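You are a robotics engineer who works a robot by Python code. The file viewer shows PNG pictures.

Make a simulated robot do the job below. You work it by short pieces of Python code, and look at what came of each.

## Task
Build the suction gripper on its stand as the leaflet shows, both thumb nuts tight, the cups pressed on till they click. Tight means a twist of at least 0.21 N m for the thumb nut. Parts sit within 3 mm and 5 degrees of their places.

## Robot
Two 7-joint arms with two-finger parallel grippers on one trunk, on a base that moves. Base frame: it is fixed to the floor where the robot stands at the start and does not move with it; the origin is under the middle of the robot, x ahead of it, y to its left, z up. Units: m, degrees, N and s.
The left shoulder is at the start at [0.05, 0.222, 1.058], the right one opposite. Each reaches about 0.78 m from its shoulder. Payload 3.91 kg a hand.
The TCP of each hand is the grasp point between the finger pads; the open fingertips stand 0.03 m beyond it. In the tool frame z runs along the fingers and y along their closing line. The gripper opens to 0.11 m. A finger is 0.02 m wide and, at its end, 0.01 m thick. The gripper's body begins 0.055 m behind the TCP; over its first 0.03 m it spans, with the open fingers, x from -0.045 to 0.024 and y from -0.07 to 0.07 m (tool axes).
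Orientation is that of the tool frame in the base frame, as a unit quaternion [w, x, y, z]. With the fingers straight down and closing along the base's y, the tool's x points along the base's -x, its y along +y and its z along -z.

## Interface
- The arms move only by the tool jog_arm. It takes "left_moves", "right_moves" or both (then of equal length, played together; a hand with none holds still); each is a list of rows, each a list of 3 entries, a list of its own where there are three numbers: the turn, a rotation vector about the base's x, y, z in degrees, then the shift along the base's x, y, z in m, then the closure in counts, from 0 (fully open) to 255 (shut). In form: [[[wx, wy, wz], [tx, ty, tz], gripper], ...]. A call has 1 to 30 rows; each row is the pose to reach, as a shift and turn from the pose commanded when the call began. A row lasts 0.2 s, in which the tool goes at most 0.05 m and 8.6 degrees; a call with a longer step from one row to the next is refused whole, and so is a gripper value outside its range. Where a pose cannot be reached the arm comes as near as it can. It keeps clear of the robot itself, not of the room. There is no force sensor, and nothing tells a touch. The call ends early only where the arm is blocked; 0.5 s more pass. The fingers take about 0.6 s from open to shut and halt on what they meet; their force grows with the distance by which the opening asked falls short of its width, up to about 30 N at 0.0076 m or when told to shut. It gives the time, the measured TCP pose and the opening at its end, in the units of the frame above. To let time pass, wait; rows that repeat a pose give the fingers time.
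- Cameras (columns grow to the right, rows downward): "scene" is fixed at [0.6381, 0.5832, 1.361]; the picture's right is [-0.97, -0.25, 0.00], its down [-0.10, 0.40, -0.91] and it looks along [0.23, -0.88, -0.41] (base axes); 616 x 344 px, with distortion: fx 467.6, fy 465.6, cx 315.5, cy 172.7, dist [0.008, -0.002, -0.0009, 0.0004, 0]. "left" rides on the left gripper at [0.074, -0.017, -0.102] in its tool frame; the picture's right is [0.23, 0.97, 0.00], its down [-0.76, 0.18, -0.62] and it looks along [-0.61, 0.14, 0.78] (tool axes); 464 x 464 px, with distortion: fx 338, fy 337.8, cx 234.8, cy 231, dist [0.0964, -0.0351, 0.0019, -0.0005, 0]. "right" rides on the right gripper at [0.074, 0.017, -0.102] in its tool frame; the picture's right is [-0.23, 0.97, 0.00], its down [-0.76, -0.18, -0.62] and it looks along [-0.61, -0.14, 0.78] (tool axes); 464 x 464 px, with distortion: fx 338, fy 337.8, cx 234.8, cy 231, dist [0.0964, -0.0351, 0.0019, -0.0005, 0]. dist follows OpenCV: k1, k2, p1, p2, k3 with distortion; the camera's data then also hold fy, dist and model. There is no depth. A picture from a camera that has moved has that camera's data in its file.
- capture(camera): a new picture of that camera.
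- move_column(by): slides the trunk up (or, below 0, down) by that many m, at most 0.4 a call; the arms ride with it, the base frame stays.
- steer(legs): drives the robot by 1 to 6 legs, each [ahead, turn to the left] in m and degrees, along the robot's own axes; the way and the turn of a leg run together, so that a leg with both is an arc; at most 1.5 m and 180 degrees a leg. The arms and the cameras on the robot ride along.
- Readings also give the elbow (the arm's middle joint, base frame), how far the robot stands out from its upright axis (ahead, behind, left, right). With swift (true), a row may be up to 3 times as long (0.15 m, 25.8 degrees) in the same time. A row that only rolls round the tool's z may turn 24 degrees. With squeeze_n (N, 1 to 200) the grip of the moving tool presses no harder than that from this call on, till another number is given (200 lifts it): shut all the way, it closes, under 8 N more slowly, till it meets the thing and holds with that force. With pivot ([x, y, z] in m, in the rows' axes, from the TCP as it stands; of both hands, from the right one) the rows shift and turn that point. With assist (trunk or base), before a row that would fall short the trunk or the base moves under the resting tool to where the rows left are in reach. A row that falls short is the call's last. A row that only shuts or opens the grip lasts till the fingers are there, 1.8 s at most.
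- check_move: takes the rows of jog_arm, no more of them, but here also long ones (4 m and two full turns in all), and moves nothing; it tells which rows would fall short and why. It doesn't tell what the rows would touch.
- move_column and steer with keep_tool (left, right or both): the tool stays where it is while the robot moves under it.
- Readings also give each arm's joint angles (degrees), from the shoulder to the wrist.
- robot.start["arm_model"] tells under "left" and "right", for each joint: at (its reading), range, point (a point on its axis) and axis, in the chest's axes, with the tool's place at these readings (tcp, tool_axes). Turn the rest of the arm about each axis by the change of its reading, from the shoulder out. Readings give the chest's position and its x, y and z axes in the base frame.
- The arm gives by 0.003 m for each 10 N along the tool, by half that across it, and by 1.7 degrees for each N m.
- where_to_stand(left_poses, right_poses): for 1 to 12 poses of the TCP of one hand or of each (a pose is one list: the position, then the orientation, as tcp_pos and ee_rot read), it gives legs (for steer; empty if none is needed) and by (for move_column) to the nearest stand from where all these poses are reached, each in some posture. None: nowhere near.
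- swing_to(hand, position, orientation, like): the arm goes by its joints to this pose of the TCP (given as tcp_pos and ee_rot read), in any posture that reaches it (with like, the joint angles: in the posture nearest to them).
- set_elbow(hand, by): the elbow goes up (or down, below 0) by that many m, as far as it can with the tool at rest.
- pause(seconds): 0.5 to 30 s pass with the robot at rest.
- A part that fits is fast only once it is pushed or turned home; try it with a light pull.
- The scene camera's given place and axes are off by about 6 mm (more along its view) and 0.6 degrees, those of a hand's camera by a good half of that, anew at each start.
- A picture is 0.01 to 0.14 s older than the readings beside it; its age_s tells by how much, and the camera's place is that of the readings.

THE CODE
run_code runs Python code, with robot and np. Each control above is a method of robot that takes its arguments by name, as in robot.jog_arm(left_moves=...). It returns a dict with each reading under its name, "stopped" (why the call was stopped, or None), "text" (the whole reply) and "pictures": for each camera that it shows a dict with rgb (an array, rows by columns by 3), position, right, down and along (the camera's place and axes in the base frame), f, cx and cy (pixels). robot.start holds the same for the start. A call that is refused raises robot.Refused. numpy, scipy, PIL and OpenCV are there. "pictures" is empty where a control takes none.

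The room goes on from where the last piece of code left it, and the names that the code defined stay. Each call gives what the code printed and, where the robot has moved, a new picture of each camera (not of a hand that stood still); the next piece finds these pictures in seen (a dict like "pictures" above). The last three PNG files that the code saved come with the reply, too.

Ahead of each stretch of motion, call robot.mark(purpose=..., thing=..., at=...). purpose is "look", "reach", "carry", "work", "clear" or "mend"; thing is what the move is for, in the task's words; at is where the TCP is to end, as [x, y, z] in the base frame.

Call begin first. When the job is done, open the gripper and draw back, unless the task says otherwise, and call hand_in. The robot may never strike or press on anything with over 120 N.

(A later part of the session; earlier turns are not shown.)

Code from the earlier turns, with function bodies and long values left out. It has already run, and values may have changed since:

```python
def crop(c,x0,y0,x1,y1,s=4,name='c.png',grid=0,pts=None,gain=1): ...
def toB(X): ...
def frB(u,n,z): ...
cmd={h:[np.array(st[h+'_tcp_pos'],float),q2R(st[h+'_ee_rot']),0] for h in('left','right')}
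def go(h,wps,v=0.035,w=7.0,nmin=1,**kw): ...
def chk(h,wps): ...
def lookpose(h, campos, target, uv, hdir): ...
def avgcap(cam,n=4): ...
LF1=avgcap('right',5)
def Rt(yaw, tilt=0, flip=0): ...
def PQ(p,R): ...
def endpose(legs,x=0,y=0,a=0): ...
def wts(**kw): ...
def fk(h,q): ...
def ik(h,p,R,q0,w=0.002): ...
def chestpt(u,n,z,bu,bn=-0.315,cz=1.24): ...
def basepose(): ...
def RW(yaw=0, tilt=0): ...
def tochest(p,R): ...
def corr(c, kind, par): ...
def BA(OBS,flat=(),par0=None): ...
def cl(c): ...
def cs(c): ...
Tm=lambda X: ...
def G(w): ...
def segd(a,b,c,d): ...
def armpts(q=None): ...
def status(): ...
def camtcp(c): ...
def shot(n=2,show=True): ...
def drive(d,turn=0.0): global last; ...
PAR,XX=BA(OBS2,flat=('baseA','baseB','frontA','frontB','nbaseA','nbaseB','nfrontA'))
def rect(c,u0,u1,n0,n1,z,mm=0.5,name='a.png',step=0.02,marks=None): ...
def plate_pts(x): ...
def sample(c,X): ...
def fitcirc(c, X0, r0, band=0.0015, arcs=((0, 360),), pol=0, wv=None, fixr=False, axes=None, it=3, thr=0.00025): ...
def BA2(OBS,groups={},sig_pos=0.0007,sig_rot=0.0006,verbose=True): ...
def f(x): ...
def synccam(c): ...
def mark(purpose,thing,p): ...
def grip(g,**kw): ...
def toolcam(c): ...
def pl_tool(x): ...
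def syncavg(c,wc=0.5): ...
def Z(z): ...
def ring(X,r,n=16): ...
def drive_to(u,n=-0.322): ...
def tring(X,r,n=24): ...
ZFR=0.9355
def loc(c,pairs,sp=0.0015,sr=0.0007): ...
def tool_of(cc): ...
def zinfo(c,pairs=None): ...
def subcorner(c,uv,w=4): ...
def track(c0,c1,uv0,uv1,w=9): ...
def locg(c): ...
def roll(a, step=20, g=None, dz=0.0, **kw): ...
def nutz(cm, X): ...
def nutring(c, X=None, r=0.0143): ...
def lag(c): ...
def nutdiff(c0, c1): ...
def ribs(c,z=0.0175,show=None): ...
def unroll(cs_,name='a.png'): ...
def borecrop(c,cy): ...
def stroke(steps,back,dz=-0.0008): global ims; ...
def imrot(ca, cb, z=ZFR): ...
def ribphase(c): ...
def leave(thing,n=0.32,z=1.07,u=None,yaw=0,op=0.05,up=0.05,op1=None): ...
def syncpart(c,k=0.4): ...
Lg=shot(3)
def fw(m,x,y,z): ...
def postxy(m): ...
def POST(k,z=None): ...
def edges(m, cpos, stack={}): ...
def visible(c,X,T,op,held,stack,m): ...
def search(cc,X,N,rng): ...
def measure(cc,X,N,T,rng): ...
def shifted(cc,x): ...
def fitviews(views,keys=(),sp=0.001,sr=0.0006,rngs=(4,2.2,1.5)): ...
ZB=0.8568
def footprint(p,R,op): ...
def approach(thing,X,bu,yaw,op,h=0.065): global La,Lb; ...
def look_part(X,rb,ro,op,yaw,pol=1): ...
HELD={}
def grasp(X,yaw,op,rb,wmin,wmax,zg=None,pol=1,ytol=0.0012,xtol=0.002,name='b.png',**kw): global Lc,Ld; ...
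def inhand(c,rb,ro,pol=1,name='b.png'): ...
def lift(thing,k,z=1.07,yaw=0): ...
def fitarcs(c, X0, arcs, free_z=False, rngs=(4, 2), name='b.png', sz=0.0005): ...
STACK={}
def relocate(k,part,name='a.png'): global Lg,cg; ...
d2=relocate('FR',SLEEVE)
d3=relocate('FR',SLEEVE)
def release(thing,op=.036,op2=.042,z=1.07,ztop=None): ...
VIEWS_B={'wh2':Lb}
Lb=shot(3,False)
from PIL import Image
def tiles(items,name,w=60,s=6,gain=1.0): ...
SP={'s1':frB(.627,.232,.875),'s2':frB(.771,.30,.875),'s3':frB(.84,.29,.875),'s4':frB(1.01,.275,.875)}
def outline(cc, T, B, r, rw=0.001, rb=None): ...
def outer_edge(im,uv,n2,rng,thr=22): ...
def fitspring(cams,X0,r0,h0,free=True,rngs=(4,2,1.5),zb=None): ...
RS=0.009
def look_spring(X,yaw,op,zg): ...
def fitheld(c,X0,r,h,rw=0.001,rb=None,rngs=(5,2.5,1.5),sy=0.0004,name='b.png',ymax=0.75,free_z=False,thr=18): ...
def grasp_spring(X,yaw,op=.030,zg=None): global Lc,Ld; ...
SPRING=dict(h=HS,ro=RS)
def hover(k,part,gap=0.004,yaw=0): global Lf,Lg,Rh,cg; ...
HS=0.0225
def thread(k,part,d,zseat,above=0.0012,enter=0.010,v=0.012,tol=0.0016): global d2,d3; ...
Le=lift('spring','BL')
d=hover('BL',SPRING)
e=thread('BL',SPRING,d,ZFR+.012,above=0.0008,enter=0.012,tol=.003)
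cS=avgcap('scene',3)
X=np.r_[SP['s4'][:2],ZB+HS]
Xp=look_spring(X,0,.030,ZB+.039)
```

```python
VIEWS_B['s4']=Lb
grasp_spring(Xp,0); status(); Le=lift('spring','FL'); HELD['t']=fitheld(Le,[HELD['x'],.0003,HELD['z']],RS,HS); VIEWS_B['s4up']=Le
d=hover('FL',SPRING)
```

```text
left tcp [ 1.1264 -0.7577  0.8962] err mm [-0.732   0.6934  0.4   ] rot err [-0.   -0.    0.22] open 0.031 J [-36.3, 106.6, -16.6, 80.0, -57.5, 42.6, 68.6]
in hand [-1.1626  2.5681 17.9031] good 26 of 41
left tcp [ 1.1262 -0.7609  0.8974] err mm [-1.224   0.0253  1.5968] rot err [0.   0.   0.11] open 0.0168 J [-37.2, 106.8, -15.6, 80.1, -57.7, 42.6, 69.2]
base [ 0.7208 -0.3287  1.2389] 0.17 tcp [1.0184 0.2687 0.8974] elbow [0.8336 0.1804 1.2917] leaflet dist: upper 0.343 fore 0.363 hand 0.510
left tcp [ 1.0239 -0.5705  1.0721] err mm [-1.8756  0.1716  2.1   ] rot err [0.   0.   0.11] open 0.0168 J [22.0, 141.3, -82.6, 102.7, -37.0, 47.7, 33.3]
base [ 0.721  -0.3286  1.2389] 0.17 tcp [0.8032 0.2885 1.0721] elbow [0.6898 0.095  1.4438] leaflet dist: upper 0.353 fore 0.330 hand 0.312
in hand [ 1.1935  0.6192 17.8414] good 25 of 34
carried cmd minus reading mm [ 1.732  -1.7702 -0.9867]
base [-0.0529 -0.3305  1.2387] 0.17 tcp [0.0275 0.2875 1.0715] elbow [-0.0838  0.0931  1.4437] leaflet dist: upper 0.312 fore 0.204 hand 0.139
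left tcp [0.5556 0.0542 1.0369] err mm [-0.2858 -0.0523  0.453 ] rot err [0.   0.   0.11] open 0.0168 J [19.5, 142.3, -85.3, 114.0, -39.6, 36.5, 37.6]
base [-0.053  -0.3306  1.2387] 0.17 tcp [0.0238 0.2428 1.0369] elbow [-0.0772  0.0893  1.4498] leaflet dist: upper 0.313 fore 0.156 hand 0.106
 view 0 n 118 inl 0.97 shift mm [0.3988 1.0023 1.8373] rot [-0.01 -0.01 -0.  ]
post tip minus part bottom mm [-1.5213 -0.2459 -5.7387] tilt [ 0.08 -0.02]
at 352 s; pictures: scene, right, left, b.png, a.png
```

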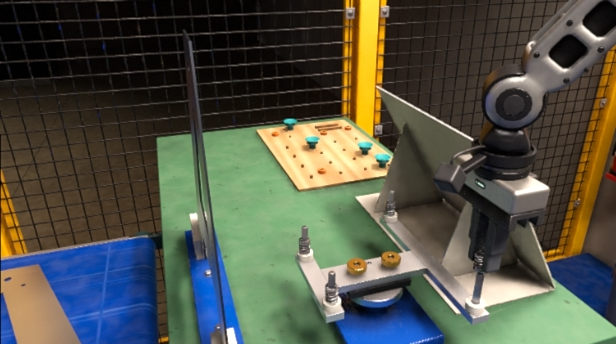

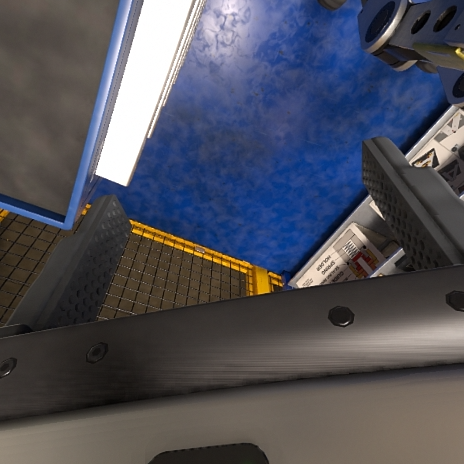

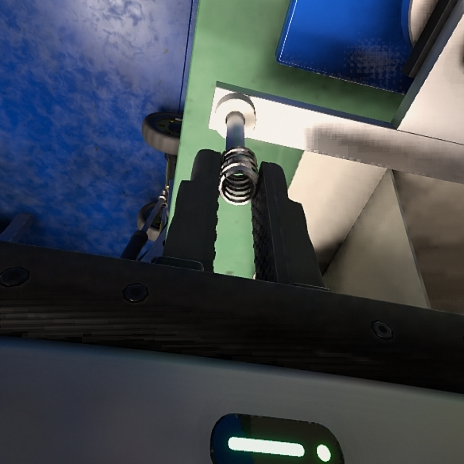

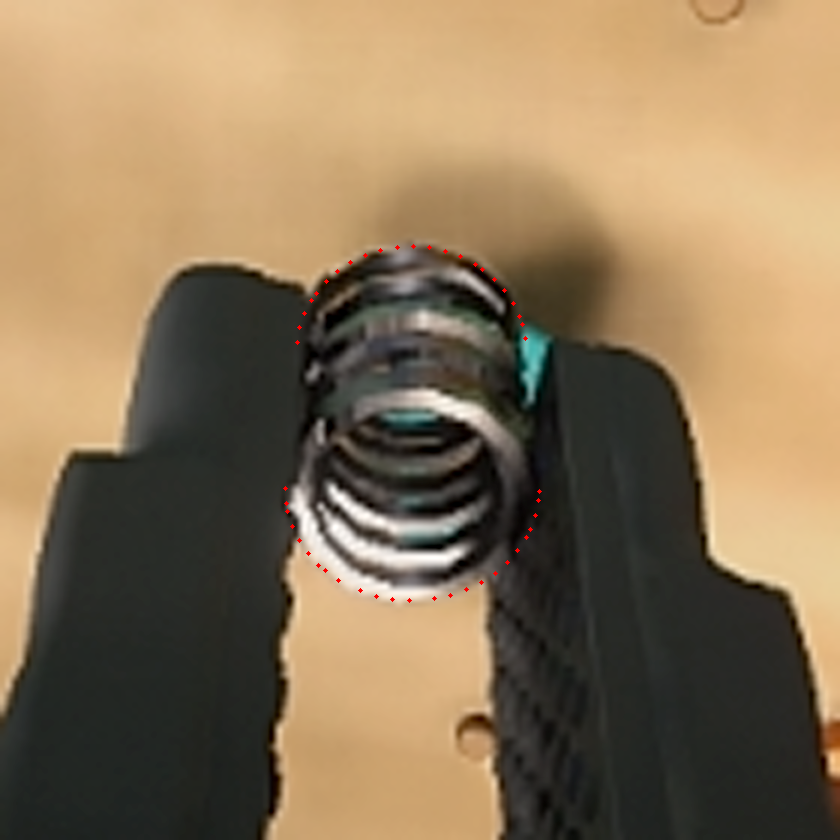

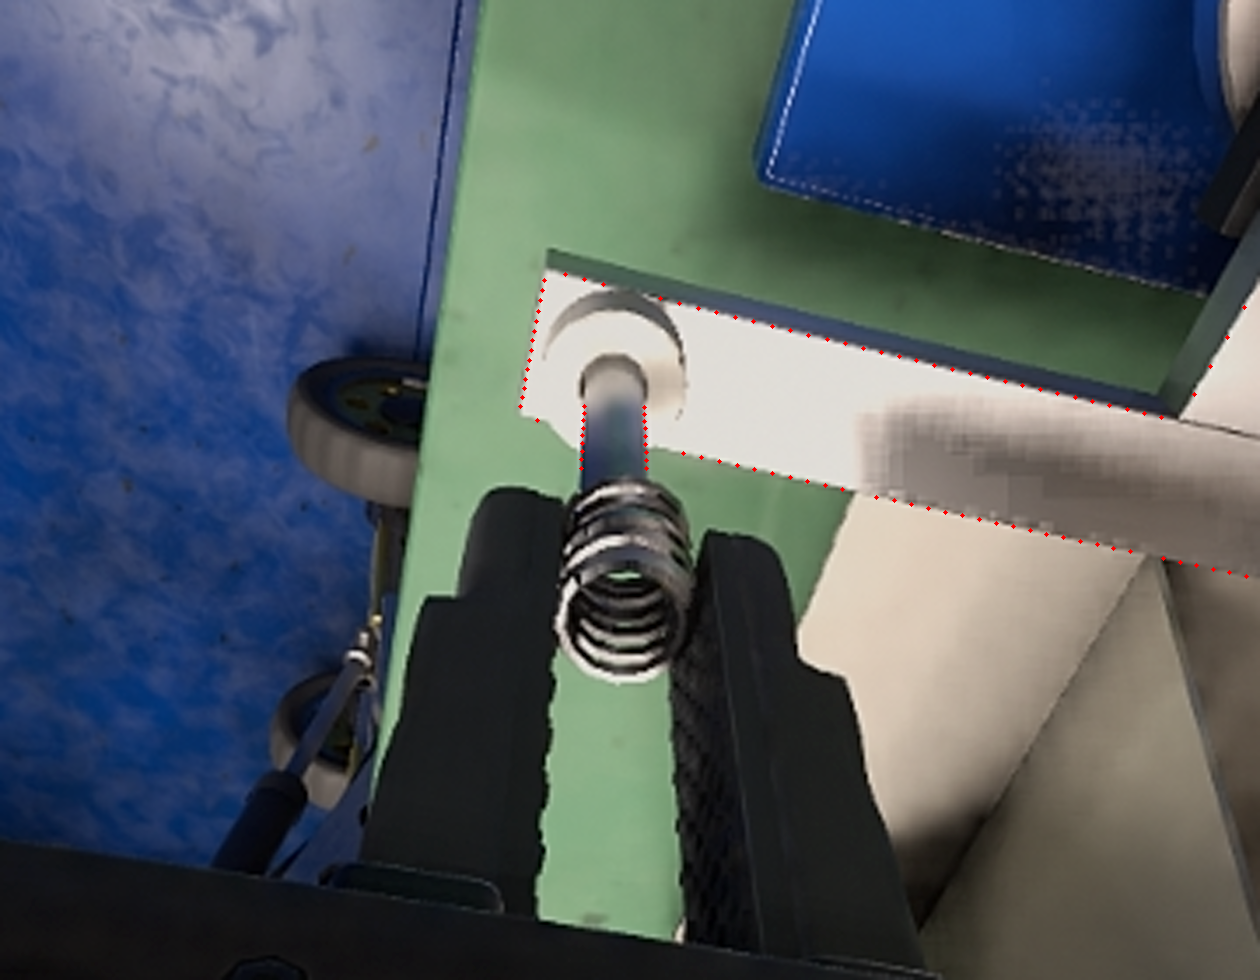

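```python
e=thread('FL',SPRING,d,ZFR+.012,above=0.0008,enter=0.012,tol=.003); assert abs(e)<0.003
release('spring',op=.030,op2=.038); STACK['FL']=(ZFR+.012+HS,.0123)
cS=avgcap('scene',3); crop(cS,280,180,500,330,4,'c.png')
print({k:toB(v).round(4) for k,v in XX.items()})
import os,glob; print(glob.glob('*.png'))
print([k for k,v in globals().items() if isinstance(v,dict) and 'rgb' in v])
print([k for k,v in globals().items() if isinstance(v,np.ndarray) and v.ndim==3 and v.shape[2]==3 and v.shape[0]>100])
```

```text
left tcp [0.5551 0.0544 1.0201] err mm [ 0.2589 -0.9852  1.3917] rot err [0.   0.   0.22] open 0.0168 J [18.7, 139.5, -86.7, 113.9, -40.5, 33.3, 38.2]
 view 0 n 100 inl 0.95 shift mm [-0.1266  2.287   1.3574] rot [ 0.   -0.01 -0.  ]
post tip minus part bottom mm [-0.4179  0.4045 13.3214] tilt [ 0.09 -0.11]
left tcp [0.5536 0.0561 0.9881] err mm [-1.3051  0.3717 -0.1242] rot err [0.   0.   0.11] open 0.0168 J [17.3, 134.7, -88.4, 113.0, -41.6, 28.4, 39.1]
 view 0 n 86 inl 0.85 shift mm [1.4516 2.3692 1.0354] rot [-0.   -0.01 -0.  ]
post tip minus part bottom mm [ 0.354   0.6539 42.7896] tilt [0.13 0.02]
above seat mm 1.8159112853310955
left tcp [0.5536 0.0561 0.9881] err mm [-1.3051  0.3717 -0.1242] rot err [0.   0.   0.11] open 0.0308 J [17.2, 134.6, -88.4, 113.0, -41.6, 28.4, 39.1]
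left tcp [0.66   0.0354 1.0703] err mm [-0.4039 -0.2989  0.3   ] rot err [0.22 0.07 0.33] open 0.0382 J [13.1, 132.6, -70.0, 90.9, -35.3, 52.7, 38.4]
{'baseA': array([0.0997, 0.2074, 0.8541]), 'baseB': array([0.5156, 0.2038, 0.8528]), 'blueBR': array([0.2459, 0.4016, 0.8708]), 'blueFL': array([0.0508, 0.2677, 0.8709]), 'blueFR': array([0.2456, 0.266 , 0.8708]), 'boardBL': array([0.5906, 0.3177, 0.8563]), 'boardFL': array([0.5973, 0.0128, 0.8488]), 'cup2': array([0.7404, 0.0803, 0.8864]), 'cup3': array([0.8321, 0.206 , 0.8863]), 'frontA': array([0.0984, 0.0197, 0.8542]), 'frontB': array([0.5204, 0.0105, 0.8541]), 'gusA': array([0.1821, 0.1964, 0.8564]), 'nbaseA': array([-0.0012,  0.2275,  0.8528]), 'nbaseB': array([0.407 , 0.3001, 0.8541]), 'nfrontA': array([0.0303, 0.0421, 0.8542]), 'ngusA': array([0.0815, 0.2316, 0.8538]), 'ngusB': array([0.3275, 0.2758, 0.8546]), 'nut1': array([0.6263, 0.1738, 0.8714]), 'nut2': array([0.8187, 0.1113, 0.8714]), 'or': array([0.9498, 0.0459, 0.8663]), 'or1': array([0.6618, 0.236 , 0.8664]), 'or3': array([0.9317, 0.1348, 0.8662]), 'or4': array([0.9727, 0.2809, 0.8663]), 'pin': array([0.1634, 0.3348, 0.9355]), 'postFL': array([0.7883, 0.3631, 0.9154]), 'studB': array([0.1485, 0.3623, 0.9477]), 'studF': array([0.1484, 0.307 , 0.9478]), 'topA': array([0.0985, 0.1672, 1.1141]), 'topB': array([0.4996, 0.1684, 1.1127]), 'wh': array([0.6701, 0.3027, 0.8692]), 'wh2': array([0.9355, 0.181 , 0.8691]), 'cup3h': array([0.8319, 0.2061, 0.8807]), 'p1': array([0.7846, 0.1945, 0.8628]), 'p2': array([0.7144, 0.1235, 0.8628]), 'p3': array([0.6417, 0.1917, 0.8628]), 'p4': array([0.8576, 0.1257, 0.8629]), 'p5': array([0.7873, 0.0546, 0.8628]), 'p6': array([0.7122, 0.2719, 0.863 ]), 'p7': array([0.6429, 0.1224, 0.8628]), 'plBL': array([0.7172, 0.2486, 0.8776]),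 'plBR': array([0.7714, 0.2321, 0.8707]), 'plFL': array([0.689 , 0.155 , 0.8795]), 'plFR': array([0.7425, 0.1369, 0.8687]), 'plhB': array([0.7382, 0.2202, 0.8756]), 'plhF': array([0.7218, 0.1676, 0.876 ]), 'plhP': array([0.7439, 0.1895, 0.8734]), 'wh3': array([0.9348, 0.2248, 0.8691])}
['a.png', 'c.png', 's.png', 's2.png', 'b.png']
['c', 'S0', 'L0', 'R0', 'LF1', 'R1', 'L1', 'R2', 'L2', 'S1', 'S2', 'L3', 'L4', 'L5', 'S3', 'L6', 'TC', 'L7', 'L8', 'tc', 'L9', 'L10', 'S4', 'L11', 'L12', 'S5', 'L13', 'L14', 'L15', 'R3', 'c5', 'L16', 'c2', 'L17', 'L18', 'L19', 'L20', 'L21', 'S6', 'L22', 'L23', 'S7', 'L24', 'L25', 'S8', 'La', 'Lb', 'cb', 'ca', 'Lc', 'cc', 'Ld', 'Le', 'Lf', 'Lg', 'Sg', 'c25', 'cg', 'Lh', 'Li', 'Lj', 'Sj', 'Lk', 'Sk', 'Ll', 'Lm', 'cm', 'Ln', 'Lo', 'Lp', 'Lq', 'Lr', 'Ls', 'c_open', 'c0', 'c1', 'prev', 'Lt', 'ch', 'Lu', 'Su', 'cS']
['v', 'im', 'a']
at 357 s; pictures: scene, left, b.png, c.png
```

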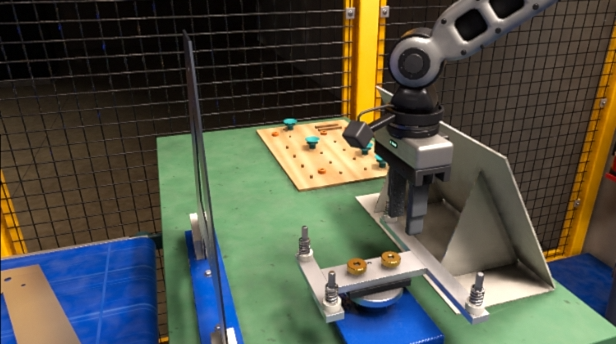

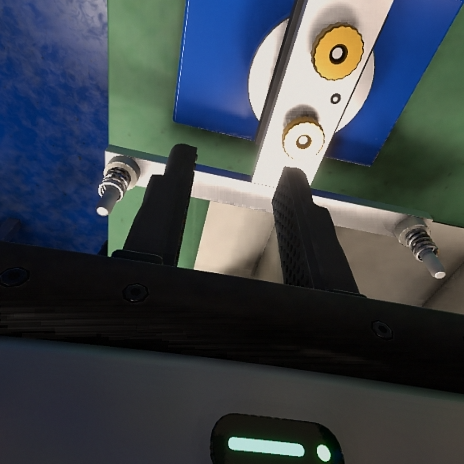

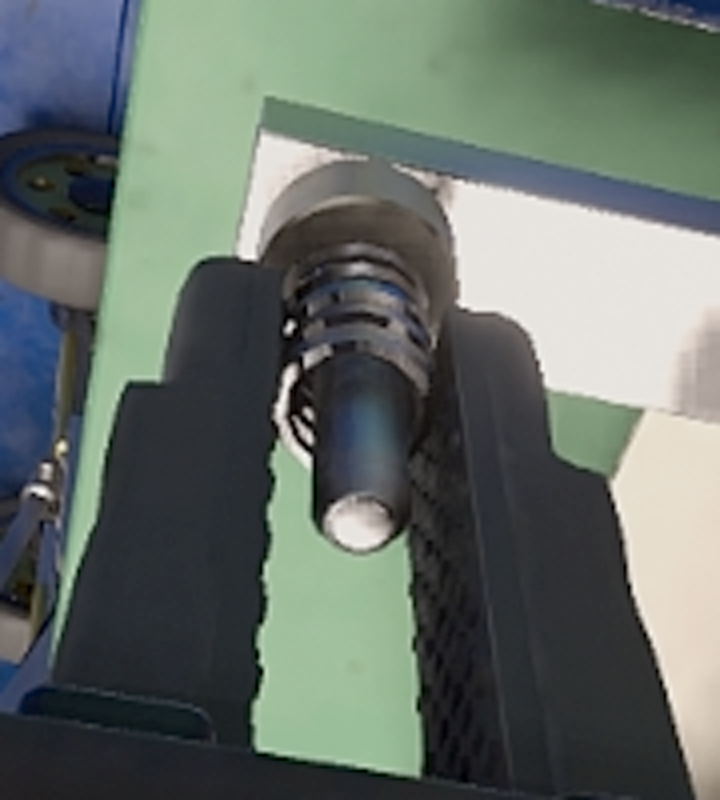

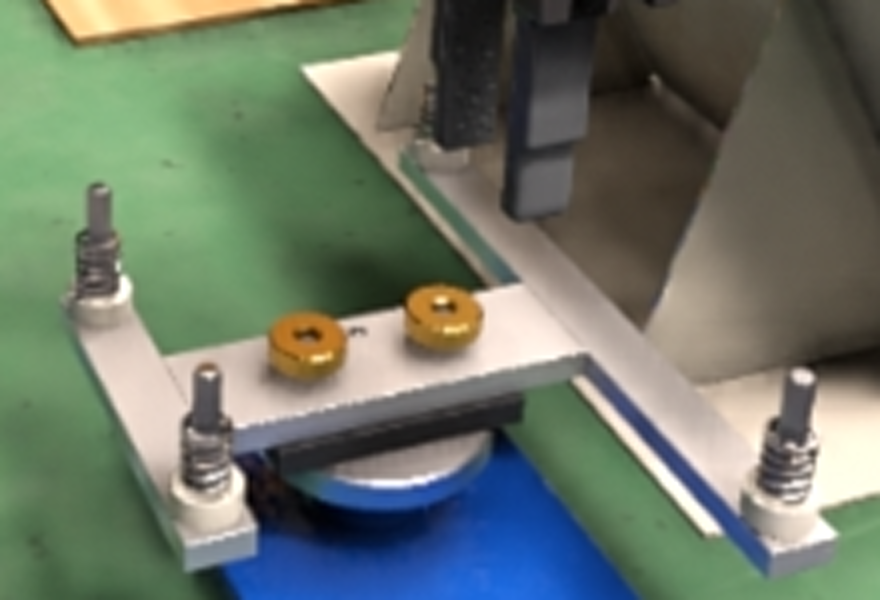

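```python
ims=[globals()[k]['rgb'] for k in ['L0','R0','LF1','R1','L1','R2']]
out=np.vstack([np.hstack([np.asarray(i).astype(np.uint8) for i in ims[:3]]),np.hstack([np.asarray(i).astype(np.uint8) for i in ims[3:]])]); Image.fromarray(out).save('a.png')
```

```text
at 357 s; pictures: a.png
```

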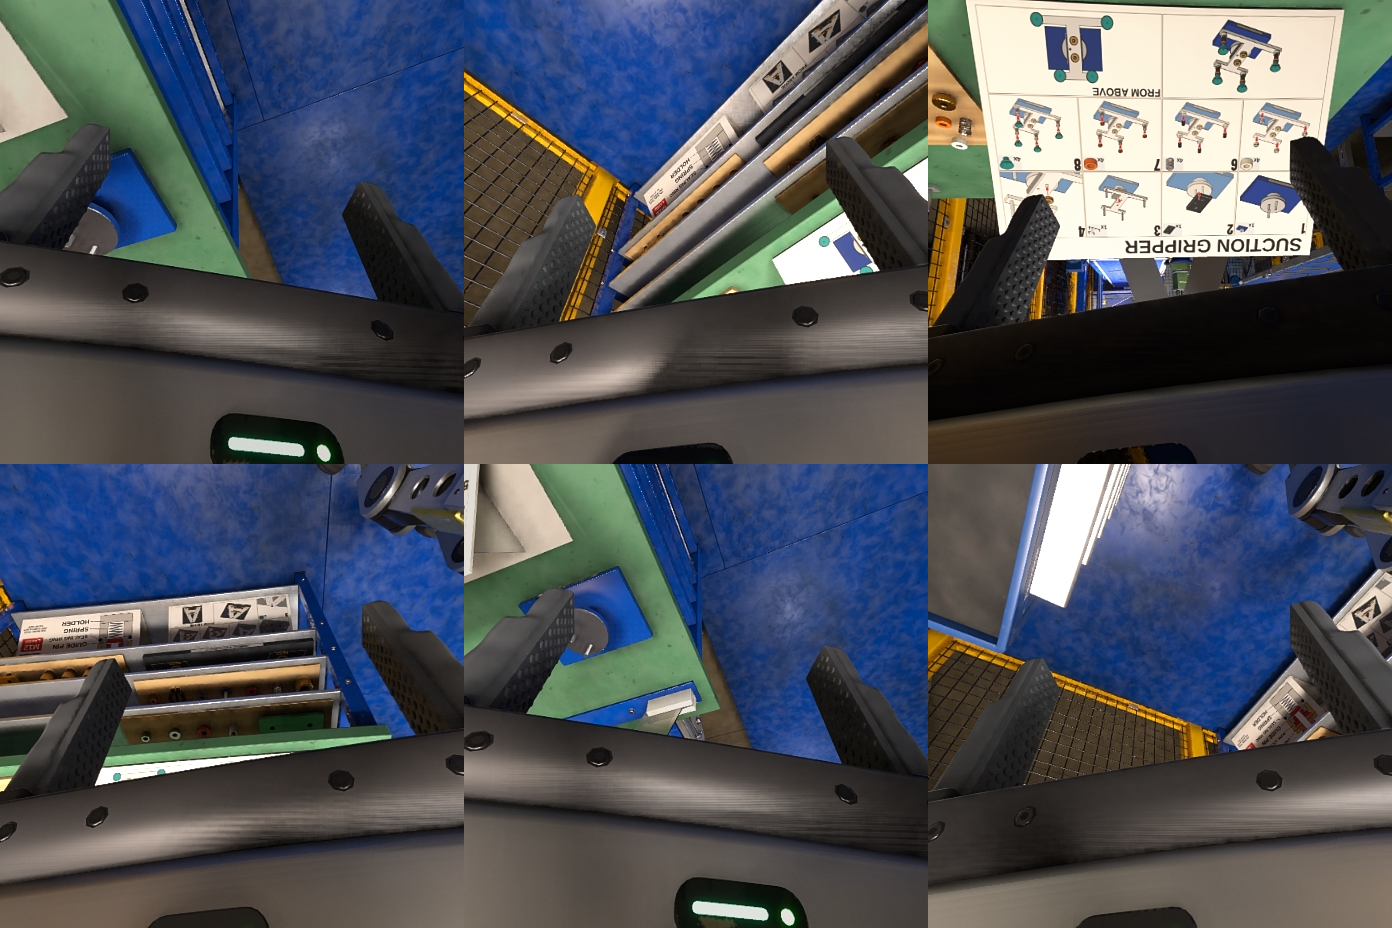

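```python
im=Image.fromarray(np.asarray(LF1['rgb']).astype(np.uint8)).crop((40,0,420,260)).rotate(180).resize((1520,1040),Image.LANCZOS); im.save('a.png')
CUP={'c1':frB(.645,.075,.886),'c2':XX['cup2'],'c3':XX['cup3'],'c4':frB(1.013,.222,.886)}
tiles([(VIEWS_B[v],CUP[s]-Z(.01),None) for v,s in [('s1','c1'),('wh4','c4'),('wh3','c4'),('s3','c4'),('s4','c4'),('wh3','c3')]],'b.png',w=110,s=4.2,gain=1.3)
cS=avgcap('scene',6); crop(cS,250,110,400,195,9,'c.png')
```

```text
at 357 s; pictures: a.png, b.png, c.png
```

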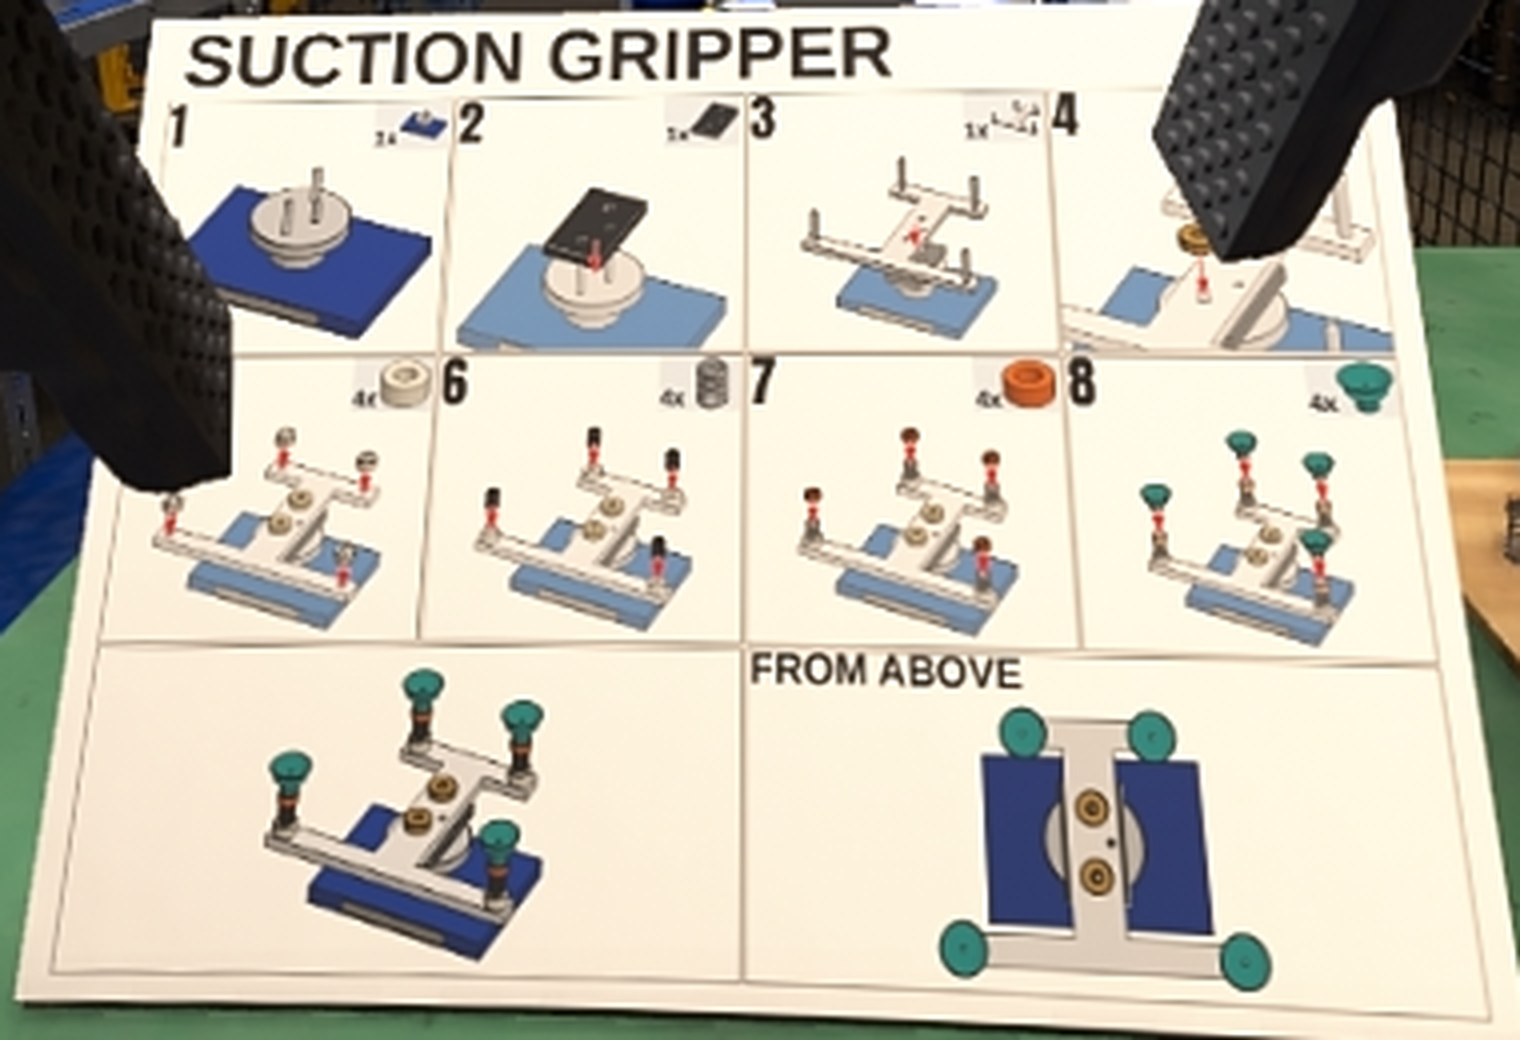

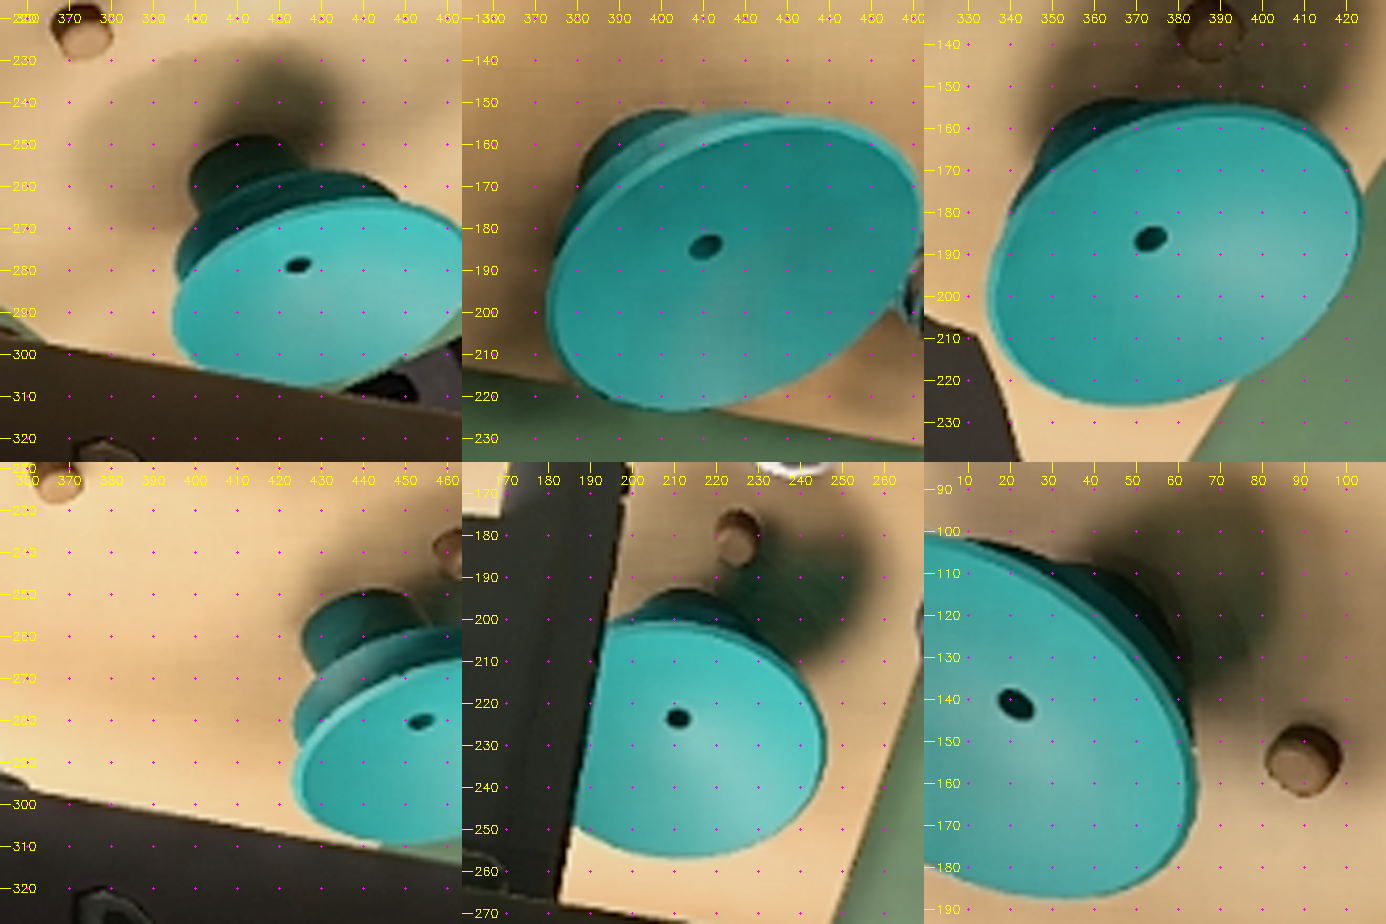

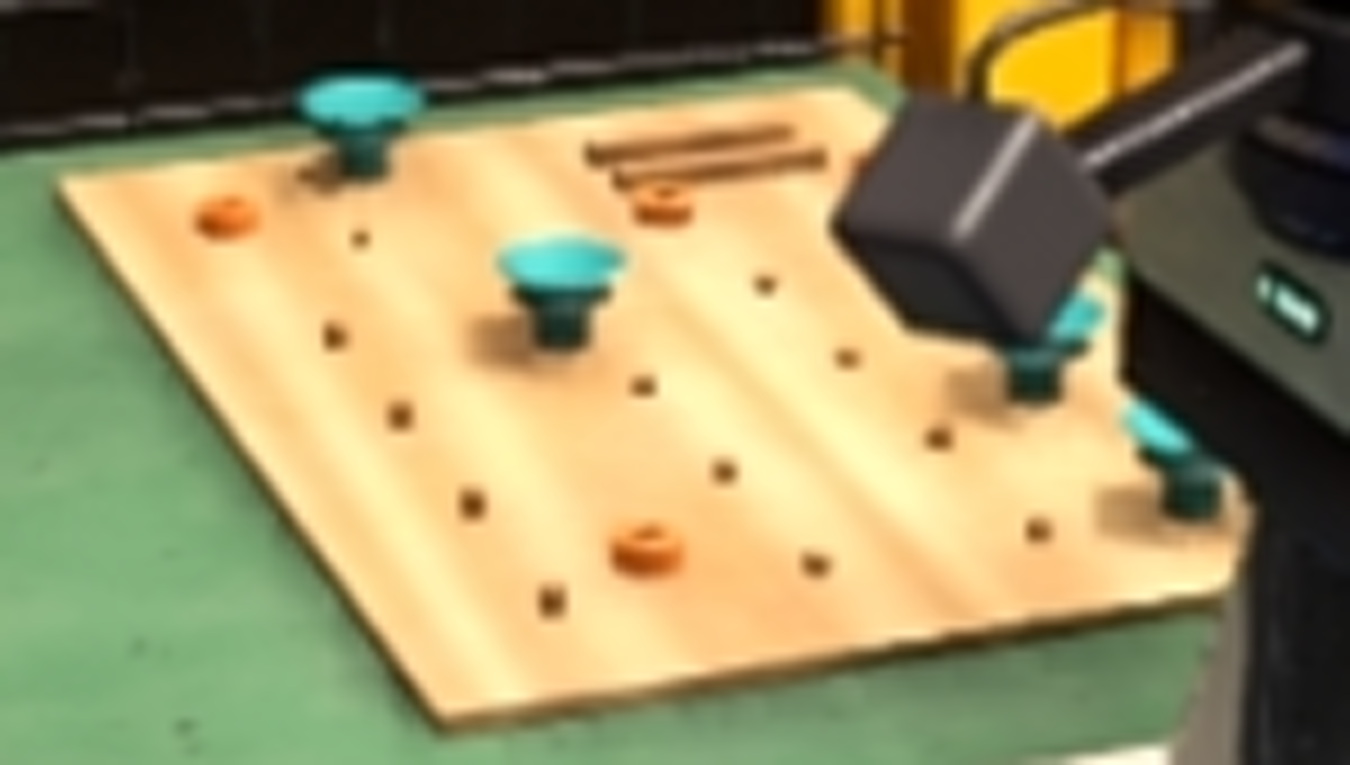

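```python
X=XX['or1']
approach('orange ring',X,0.52,0,.038); Xp=look_part(X,.0055,.0107,.033,0); VIEWS_B['or1']=Lb
```

```text
carried cmd minus reading mm [0.1373 0.6784 0.1608]
base [ 0.5198 -0.3275  1.239 ] 0.43 tcp [0.6673 0.3232 1.0702] elbow [0.5305 0.1269 1.4229] leaflet dist: upper 0.266 fore 0.248 hand 0.221
left tcp [ 0.9009 -0.4822  0.9318] err mm [-1.1826 -0.6378  0.3593] rot err [ 0.19  0.18 -0.04] open 0.0382 J [-2.0, 123.3, -70.5, 109.4, -44.6, 20.9, 53.2]
base [ 0.5196 -0.3268  1.2385] 0.44 tcp [0.6616 0.2347 0.9318] elbow [0.5778 0.1549 1.3859] leaflet dist: upper 0.247 fore 0.152 hand 0.161
bore [0.6621 0.235  0.8664] 11.66 0.89 outer [0.6622 0.2349 0.8664] 20.58 0.97
at 362 s; pictures: scene, right, left, a.png
```

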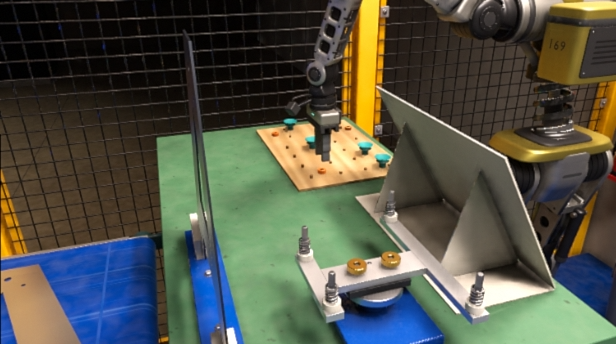

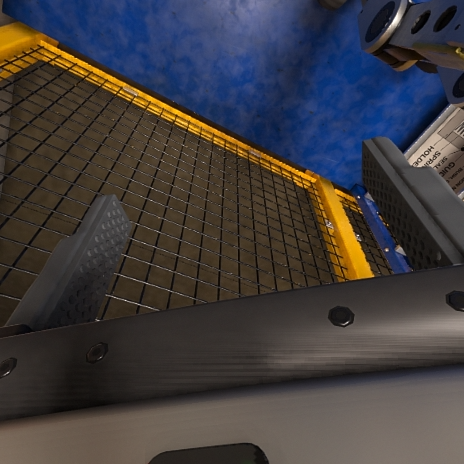

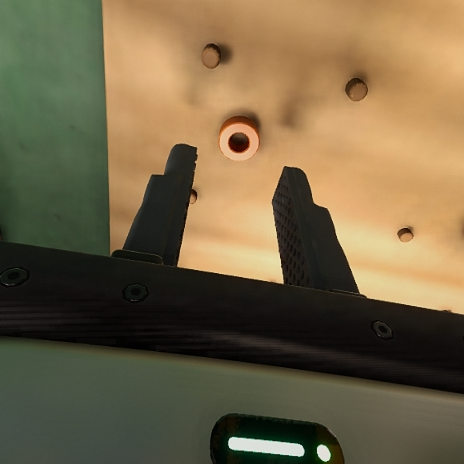

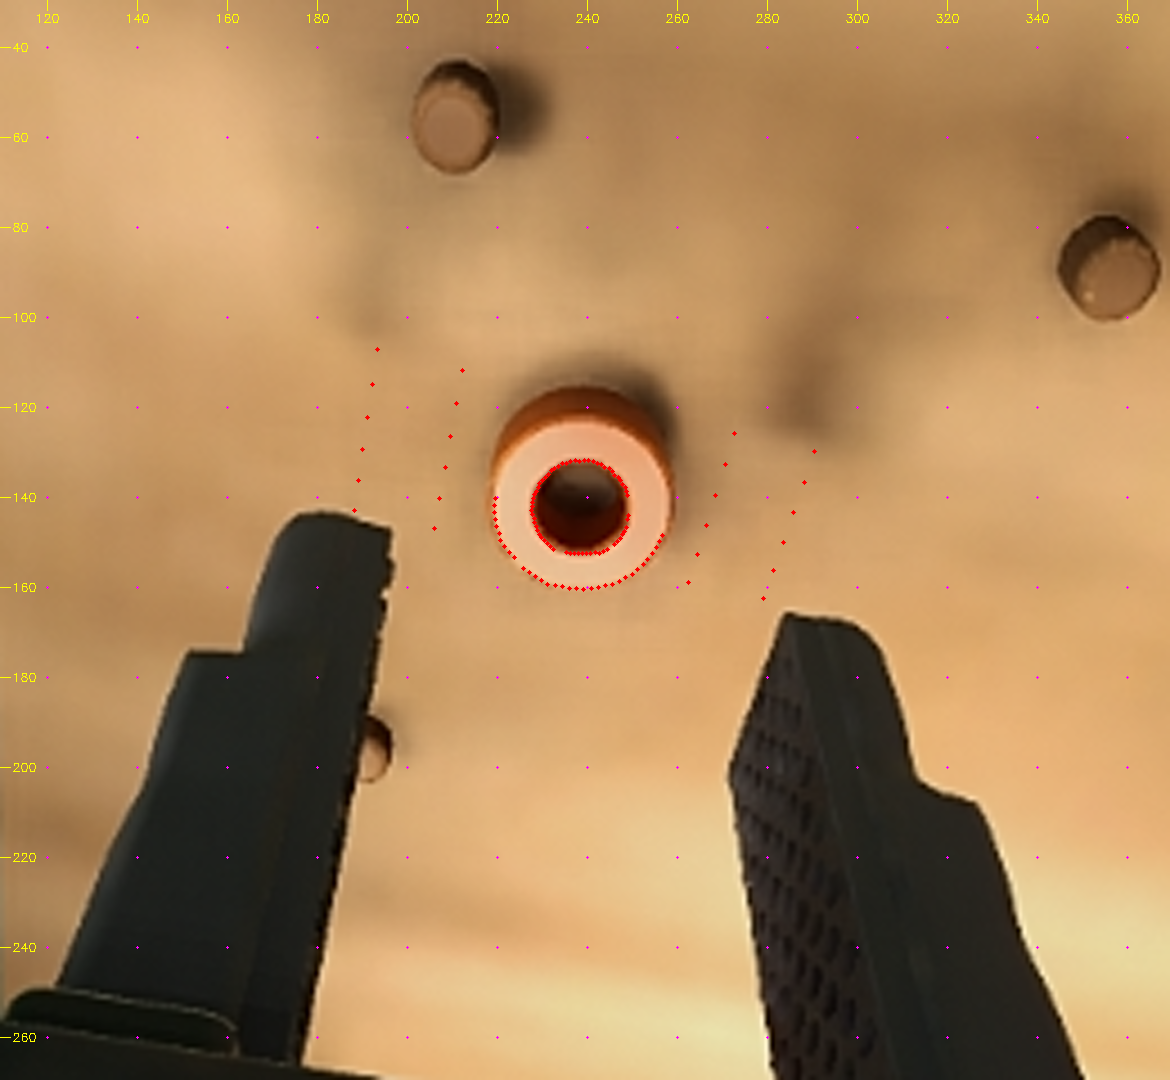

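```python
HR=.0096
RING=dict(h=HR,ro=.0108,arcs=[(.0107,HR,35,145),(.0106,0,215,325),(.0055,HR,230,310),(.0057,0,200,340)])
grasp(Xp,0,.033,.0057,.018,.024); Le=lift('orange ring','FR'); HELD['t']=fitarcs(Le,[-0.0005,0.0003,HELD['z']],RING['arcs']); VIEWS_B['or1up']=Le
```

```text
left tcp [ 0.9015 -0.4842  0.888 ] err mm [-0.1664 -1.8567 -0.8   ] rot err [ 0.3   0.21 -0.04] open 0.0335 J [-9.5, 116.4, -66.2, 105.3, -47.6, 16.6, 56.5]
part in tool [ 0.4067 -0.1359 22.3488] 11.76 0.75
left tcp [ 0.9014 -0.4843  0.888 ] err mm [-0.2664 -1.9567 -0.8   ] rot err [ 0.19  0.18 -0.04] open 0.0204 J [-9.5, 116.4, -66.2, 105.4, -47.6, 16.5, 56.5]
left tcp [ 0.9518 -0.4601  1.0701] err mm [-0.4832 -0.4633  0.1   ] rot err [ 0.19  0.18 -0.04] open 0.0204 J [12.7, 136.7, -69.6, 99.8, -36.2, 48.7, 41.9]
base [ 0.5197 -0.3267  1.2389] 0.44 tcp [0.6713 0.2893 1.0701] elbow [0.5284 0.1133 1.4392] leaflet dist: upper 0.274 fore 0.241 hand 0.200
in hand [ 0.4257  0.3067 22.0738] inl 0.99
at 366 s; pictures: scene, left, b.png
```

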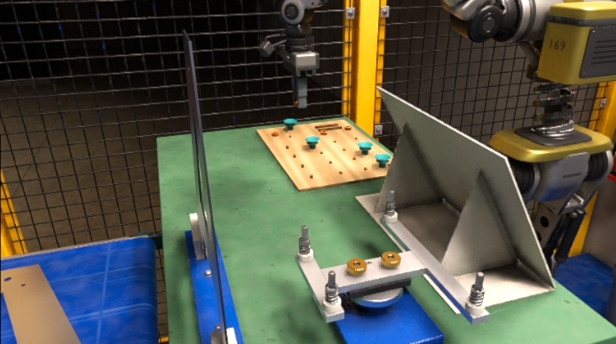

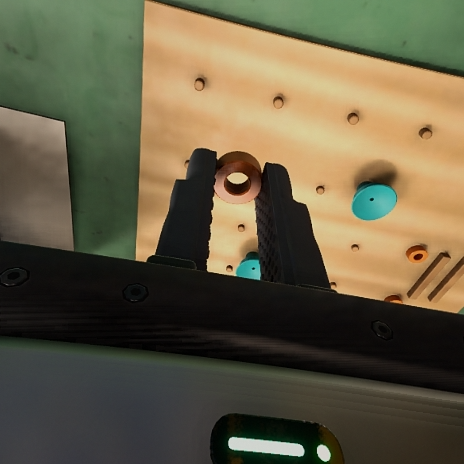

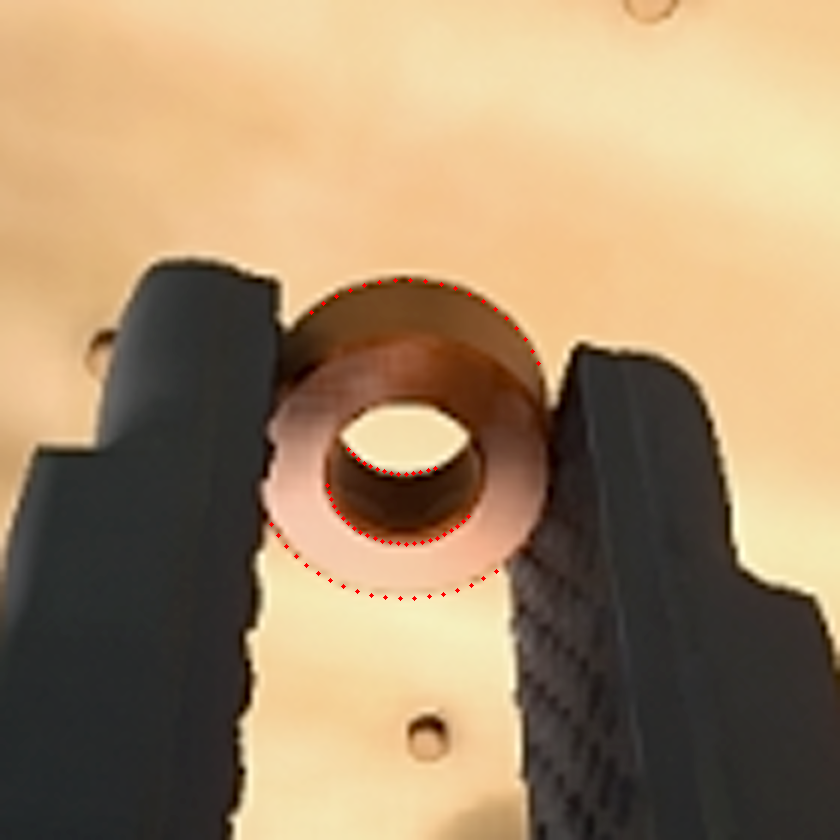

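```python
BIAS={'FR':[2.4,-2.1],'FL':[0.3,-1.9],'BR':[0.8,0.0],'BL':[-1.3,0.4]}
d=hover('FR',RING)
```

```text
carried cmd minus reading mm [ 0.106  -0.1374  0.3309]
base [ 0.1218 -0.3268  1.2391] -0.68 tcp [0.285  0.2869 1.0699] elbow [0.1396 0.1133 1.4391] leaflet dist: upper 0.277 fore 0.192 hand 0.123
left tcp [ 0.6943 -0.1562  1.0275] err mm [ 1.2615 -1.7892 -0.2793] rot err [ 0.3   0.21 -0.26] open 0.0204 J [9.4, 137.1, -71.9, 111.6, -38.8, 35.9, 47.7]
base [ 0.1218 -0.3273  1.24  ] -0.68 tcp [0.2758 0.2423 1.0275] elbow [0.1497 0.1111 1.4433] leaflet dist: upper 0.279 fore 0.132 hand 0.078
 view 0 n 76 inl 0.89 shift mm [-0.499   1.2505  1.0103] rot [0.01 0.   0.01]
post tip minus part bottom mm [-1.5314 -0.0978 -4.5045] tilt [-0.16 -0.09]
at 370 s; pictures: scene, right, left, a.png
```

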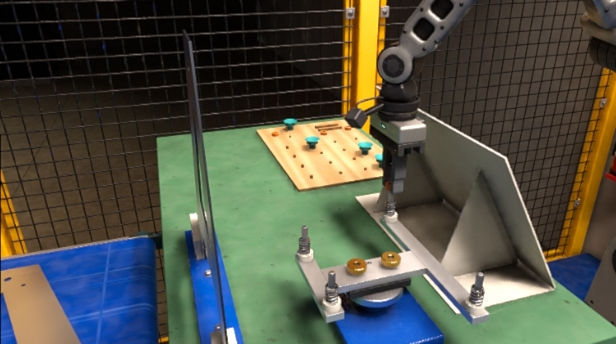

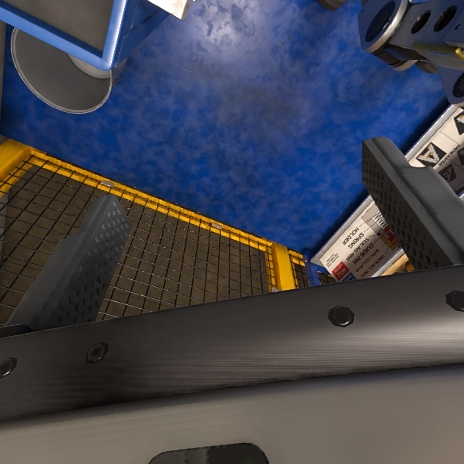

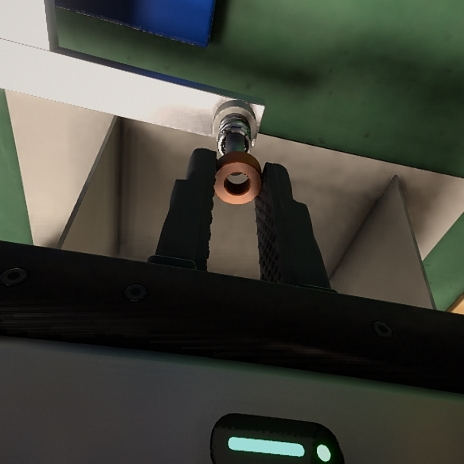

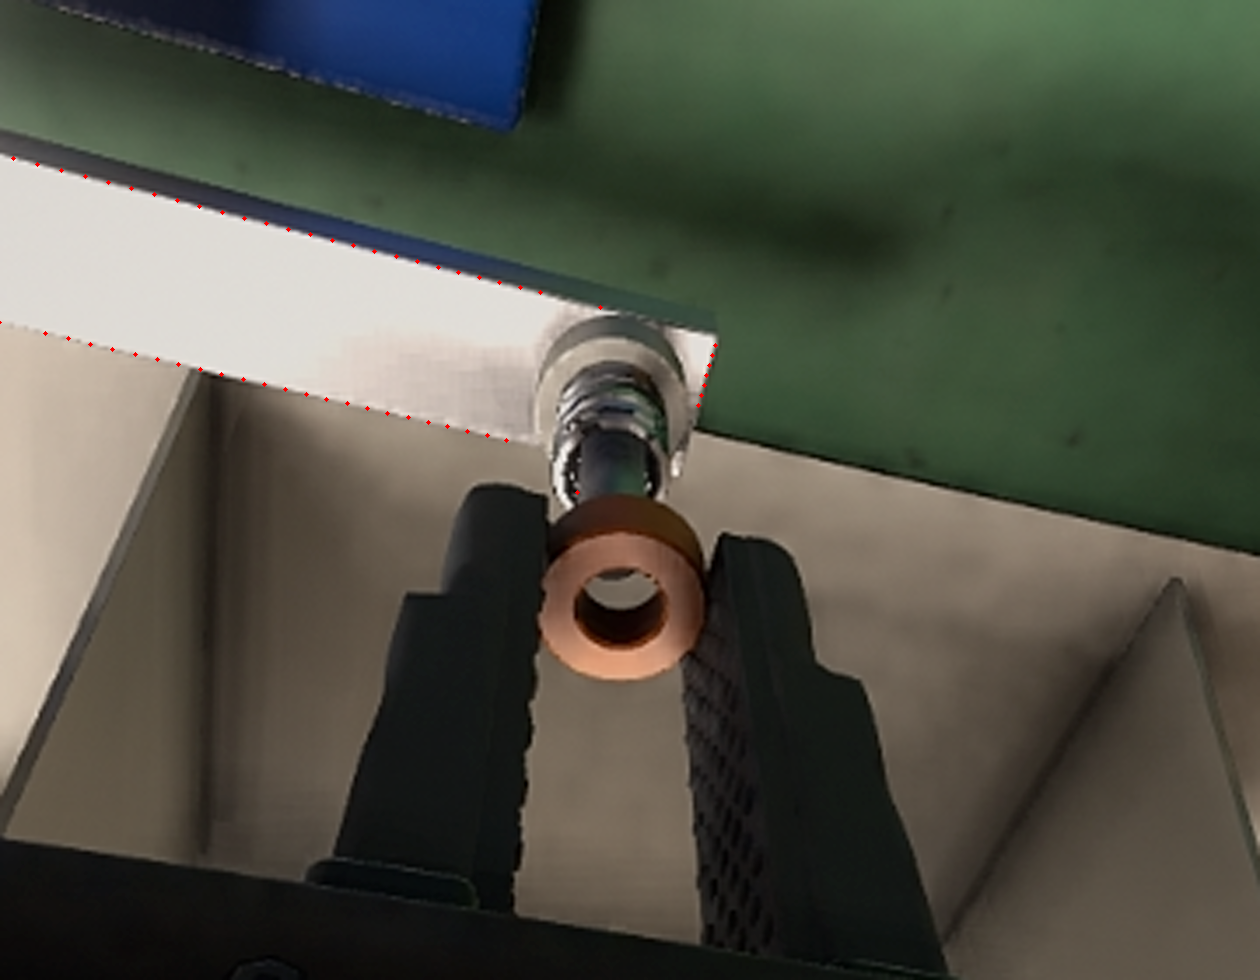

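```python
ZSP=ZFR+.012+.022
e=thread('FR',RING,d,ZSP,above=0.001,enter=0.009,v=0.006); assert abs(e)<0.003
release('orange ring',op=.033,op2=.038); STACK['FR']=(ZSP+HR,.0123)
cS=avgcap('scene',3); crop(cS,280,180,500,330,4,'c.png')
X=XX['or4']
approach('orange ring',X,0.72,0,.038); Xp=look_part(X,.0057,.0104,.033,0); VIEWS_B['or4']=Lb
```

```text
left tcp [ 0.6919 -0.1544  1.0144] err mm [-0.2117 -1.2122  0.1252] rot err [ 0.3   0.21 -0.26] open 0.0204 J [8.5, 135.3, -72.5, 111.5, -39.5, 33.8, 48.0]
 view 0 n 70 inl 0.99 shift mm [-1.5169  0.3768  1.5619] rot [0.01 0.01 0.  ]
post tip minus part bottom mm [-0.1319  0.023   8.2037] tilt [-0.2  -0.06]
in hand [ 0.735   0.2623 22.0735] inl 0.87
left tcp [ 0.6918 -0.1535  1.002 ] err mm [-0.2795 -0.3858  1.127 ] rot err [ 0.19  0.18 -0.26] open 0.0204 J [7.2, 133.5, -72.6, 111.1, -40.1, 31.8, 48.7]
 view 0 n 91 inl 0.86 shift mm [-1.1265  0.694   1.0379] rot [0.   0.   0.01]
post tip minus part bottom mm [ 0.0438  0.3601 21.0485] tilt [-0.17 -0.03]
above seat mm 1.5570728617155805
left tcp [ 0.6925 -0.1532  1.0012] err mm [ 0.4205 -0.0858  0.327 ] rot err [ 0.19  0.18 -0.26] open 0.0336 J [7.1, 133.4, -72.7, 111.2, -40.2, 31.6, 48.8]
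left tcp [ 0.7561 -0.1094  1.0703] err mm [-0.7539  0.6213  0.3   ] rot err [ 0.15  0.29 -0.26] open 0.0374 J [14.0, 133.2, -72.0, 91.6, -34.8, 52.1, 37.3]
carried cmd minus reading mm [ 0.0421 -0.3845 -2.2851]
base [ 0.7244 -0.3293  1.2378] 0.29 tcp [0.8629 0.3207 1.0699] elbow [0.7326 0.1226 1.424 ] leaflet dist: upper 0.354 fore 0.365 hand 0.380
left tcp [ 1.1116 -0.7132  0.9318] err mm [0.5031 2.8361 0.5403] rot err [0.3  0.21 0.22] open 0.0374 J [-15.3, 113.3, -42.4, 87.3, -49.0, 39.7, 61.0]
base [ 0.7213 -0.3281  1.2391] 0.29 tcp [0.9706 0.2829 0.9318] elbow [0.8108 0.1732 1.3368] leaflet dist: upper 0.347 fore 0.369 hand 0.468
bore [0.9748 0.28   0.8663] 11.29 0.82 outer [0.9754 0.2793 0.8663] 20.91 0.74
at 379 s; pictures: scene, right, left, b.png, c.png, a.png
```

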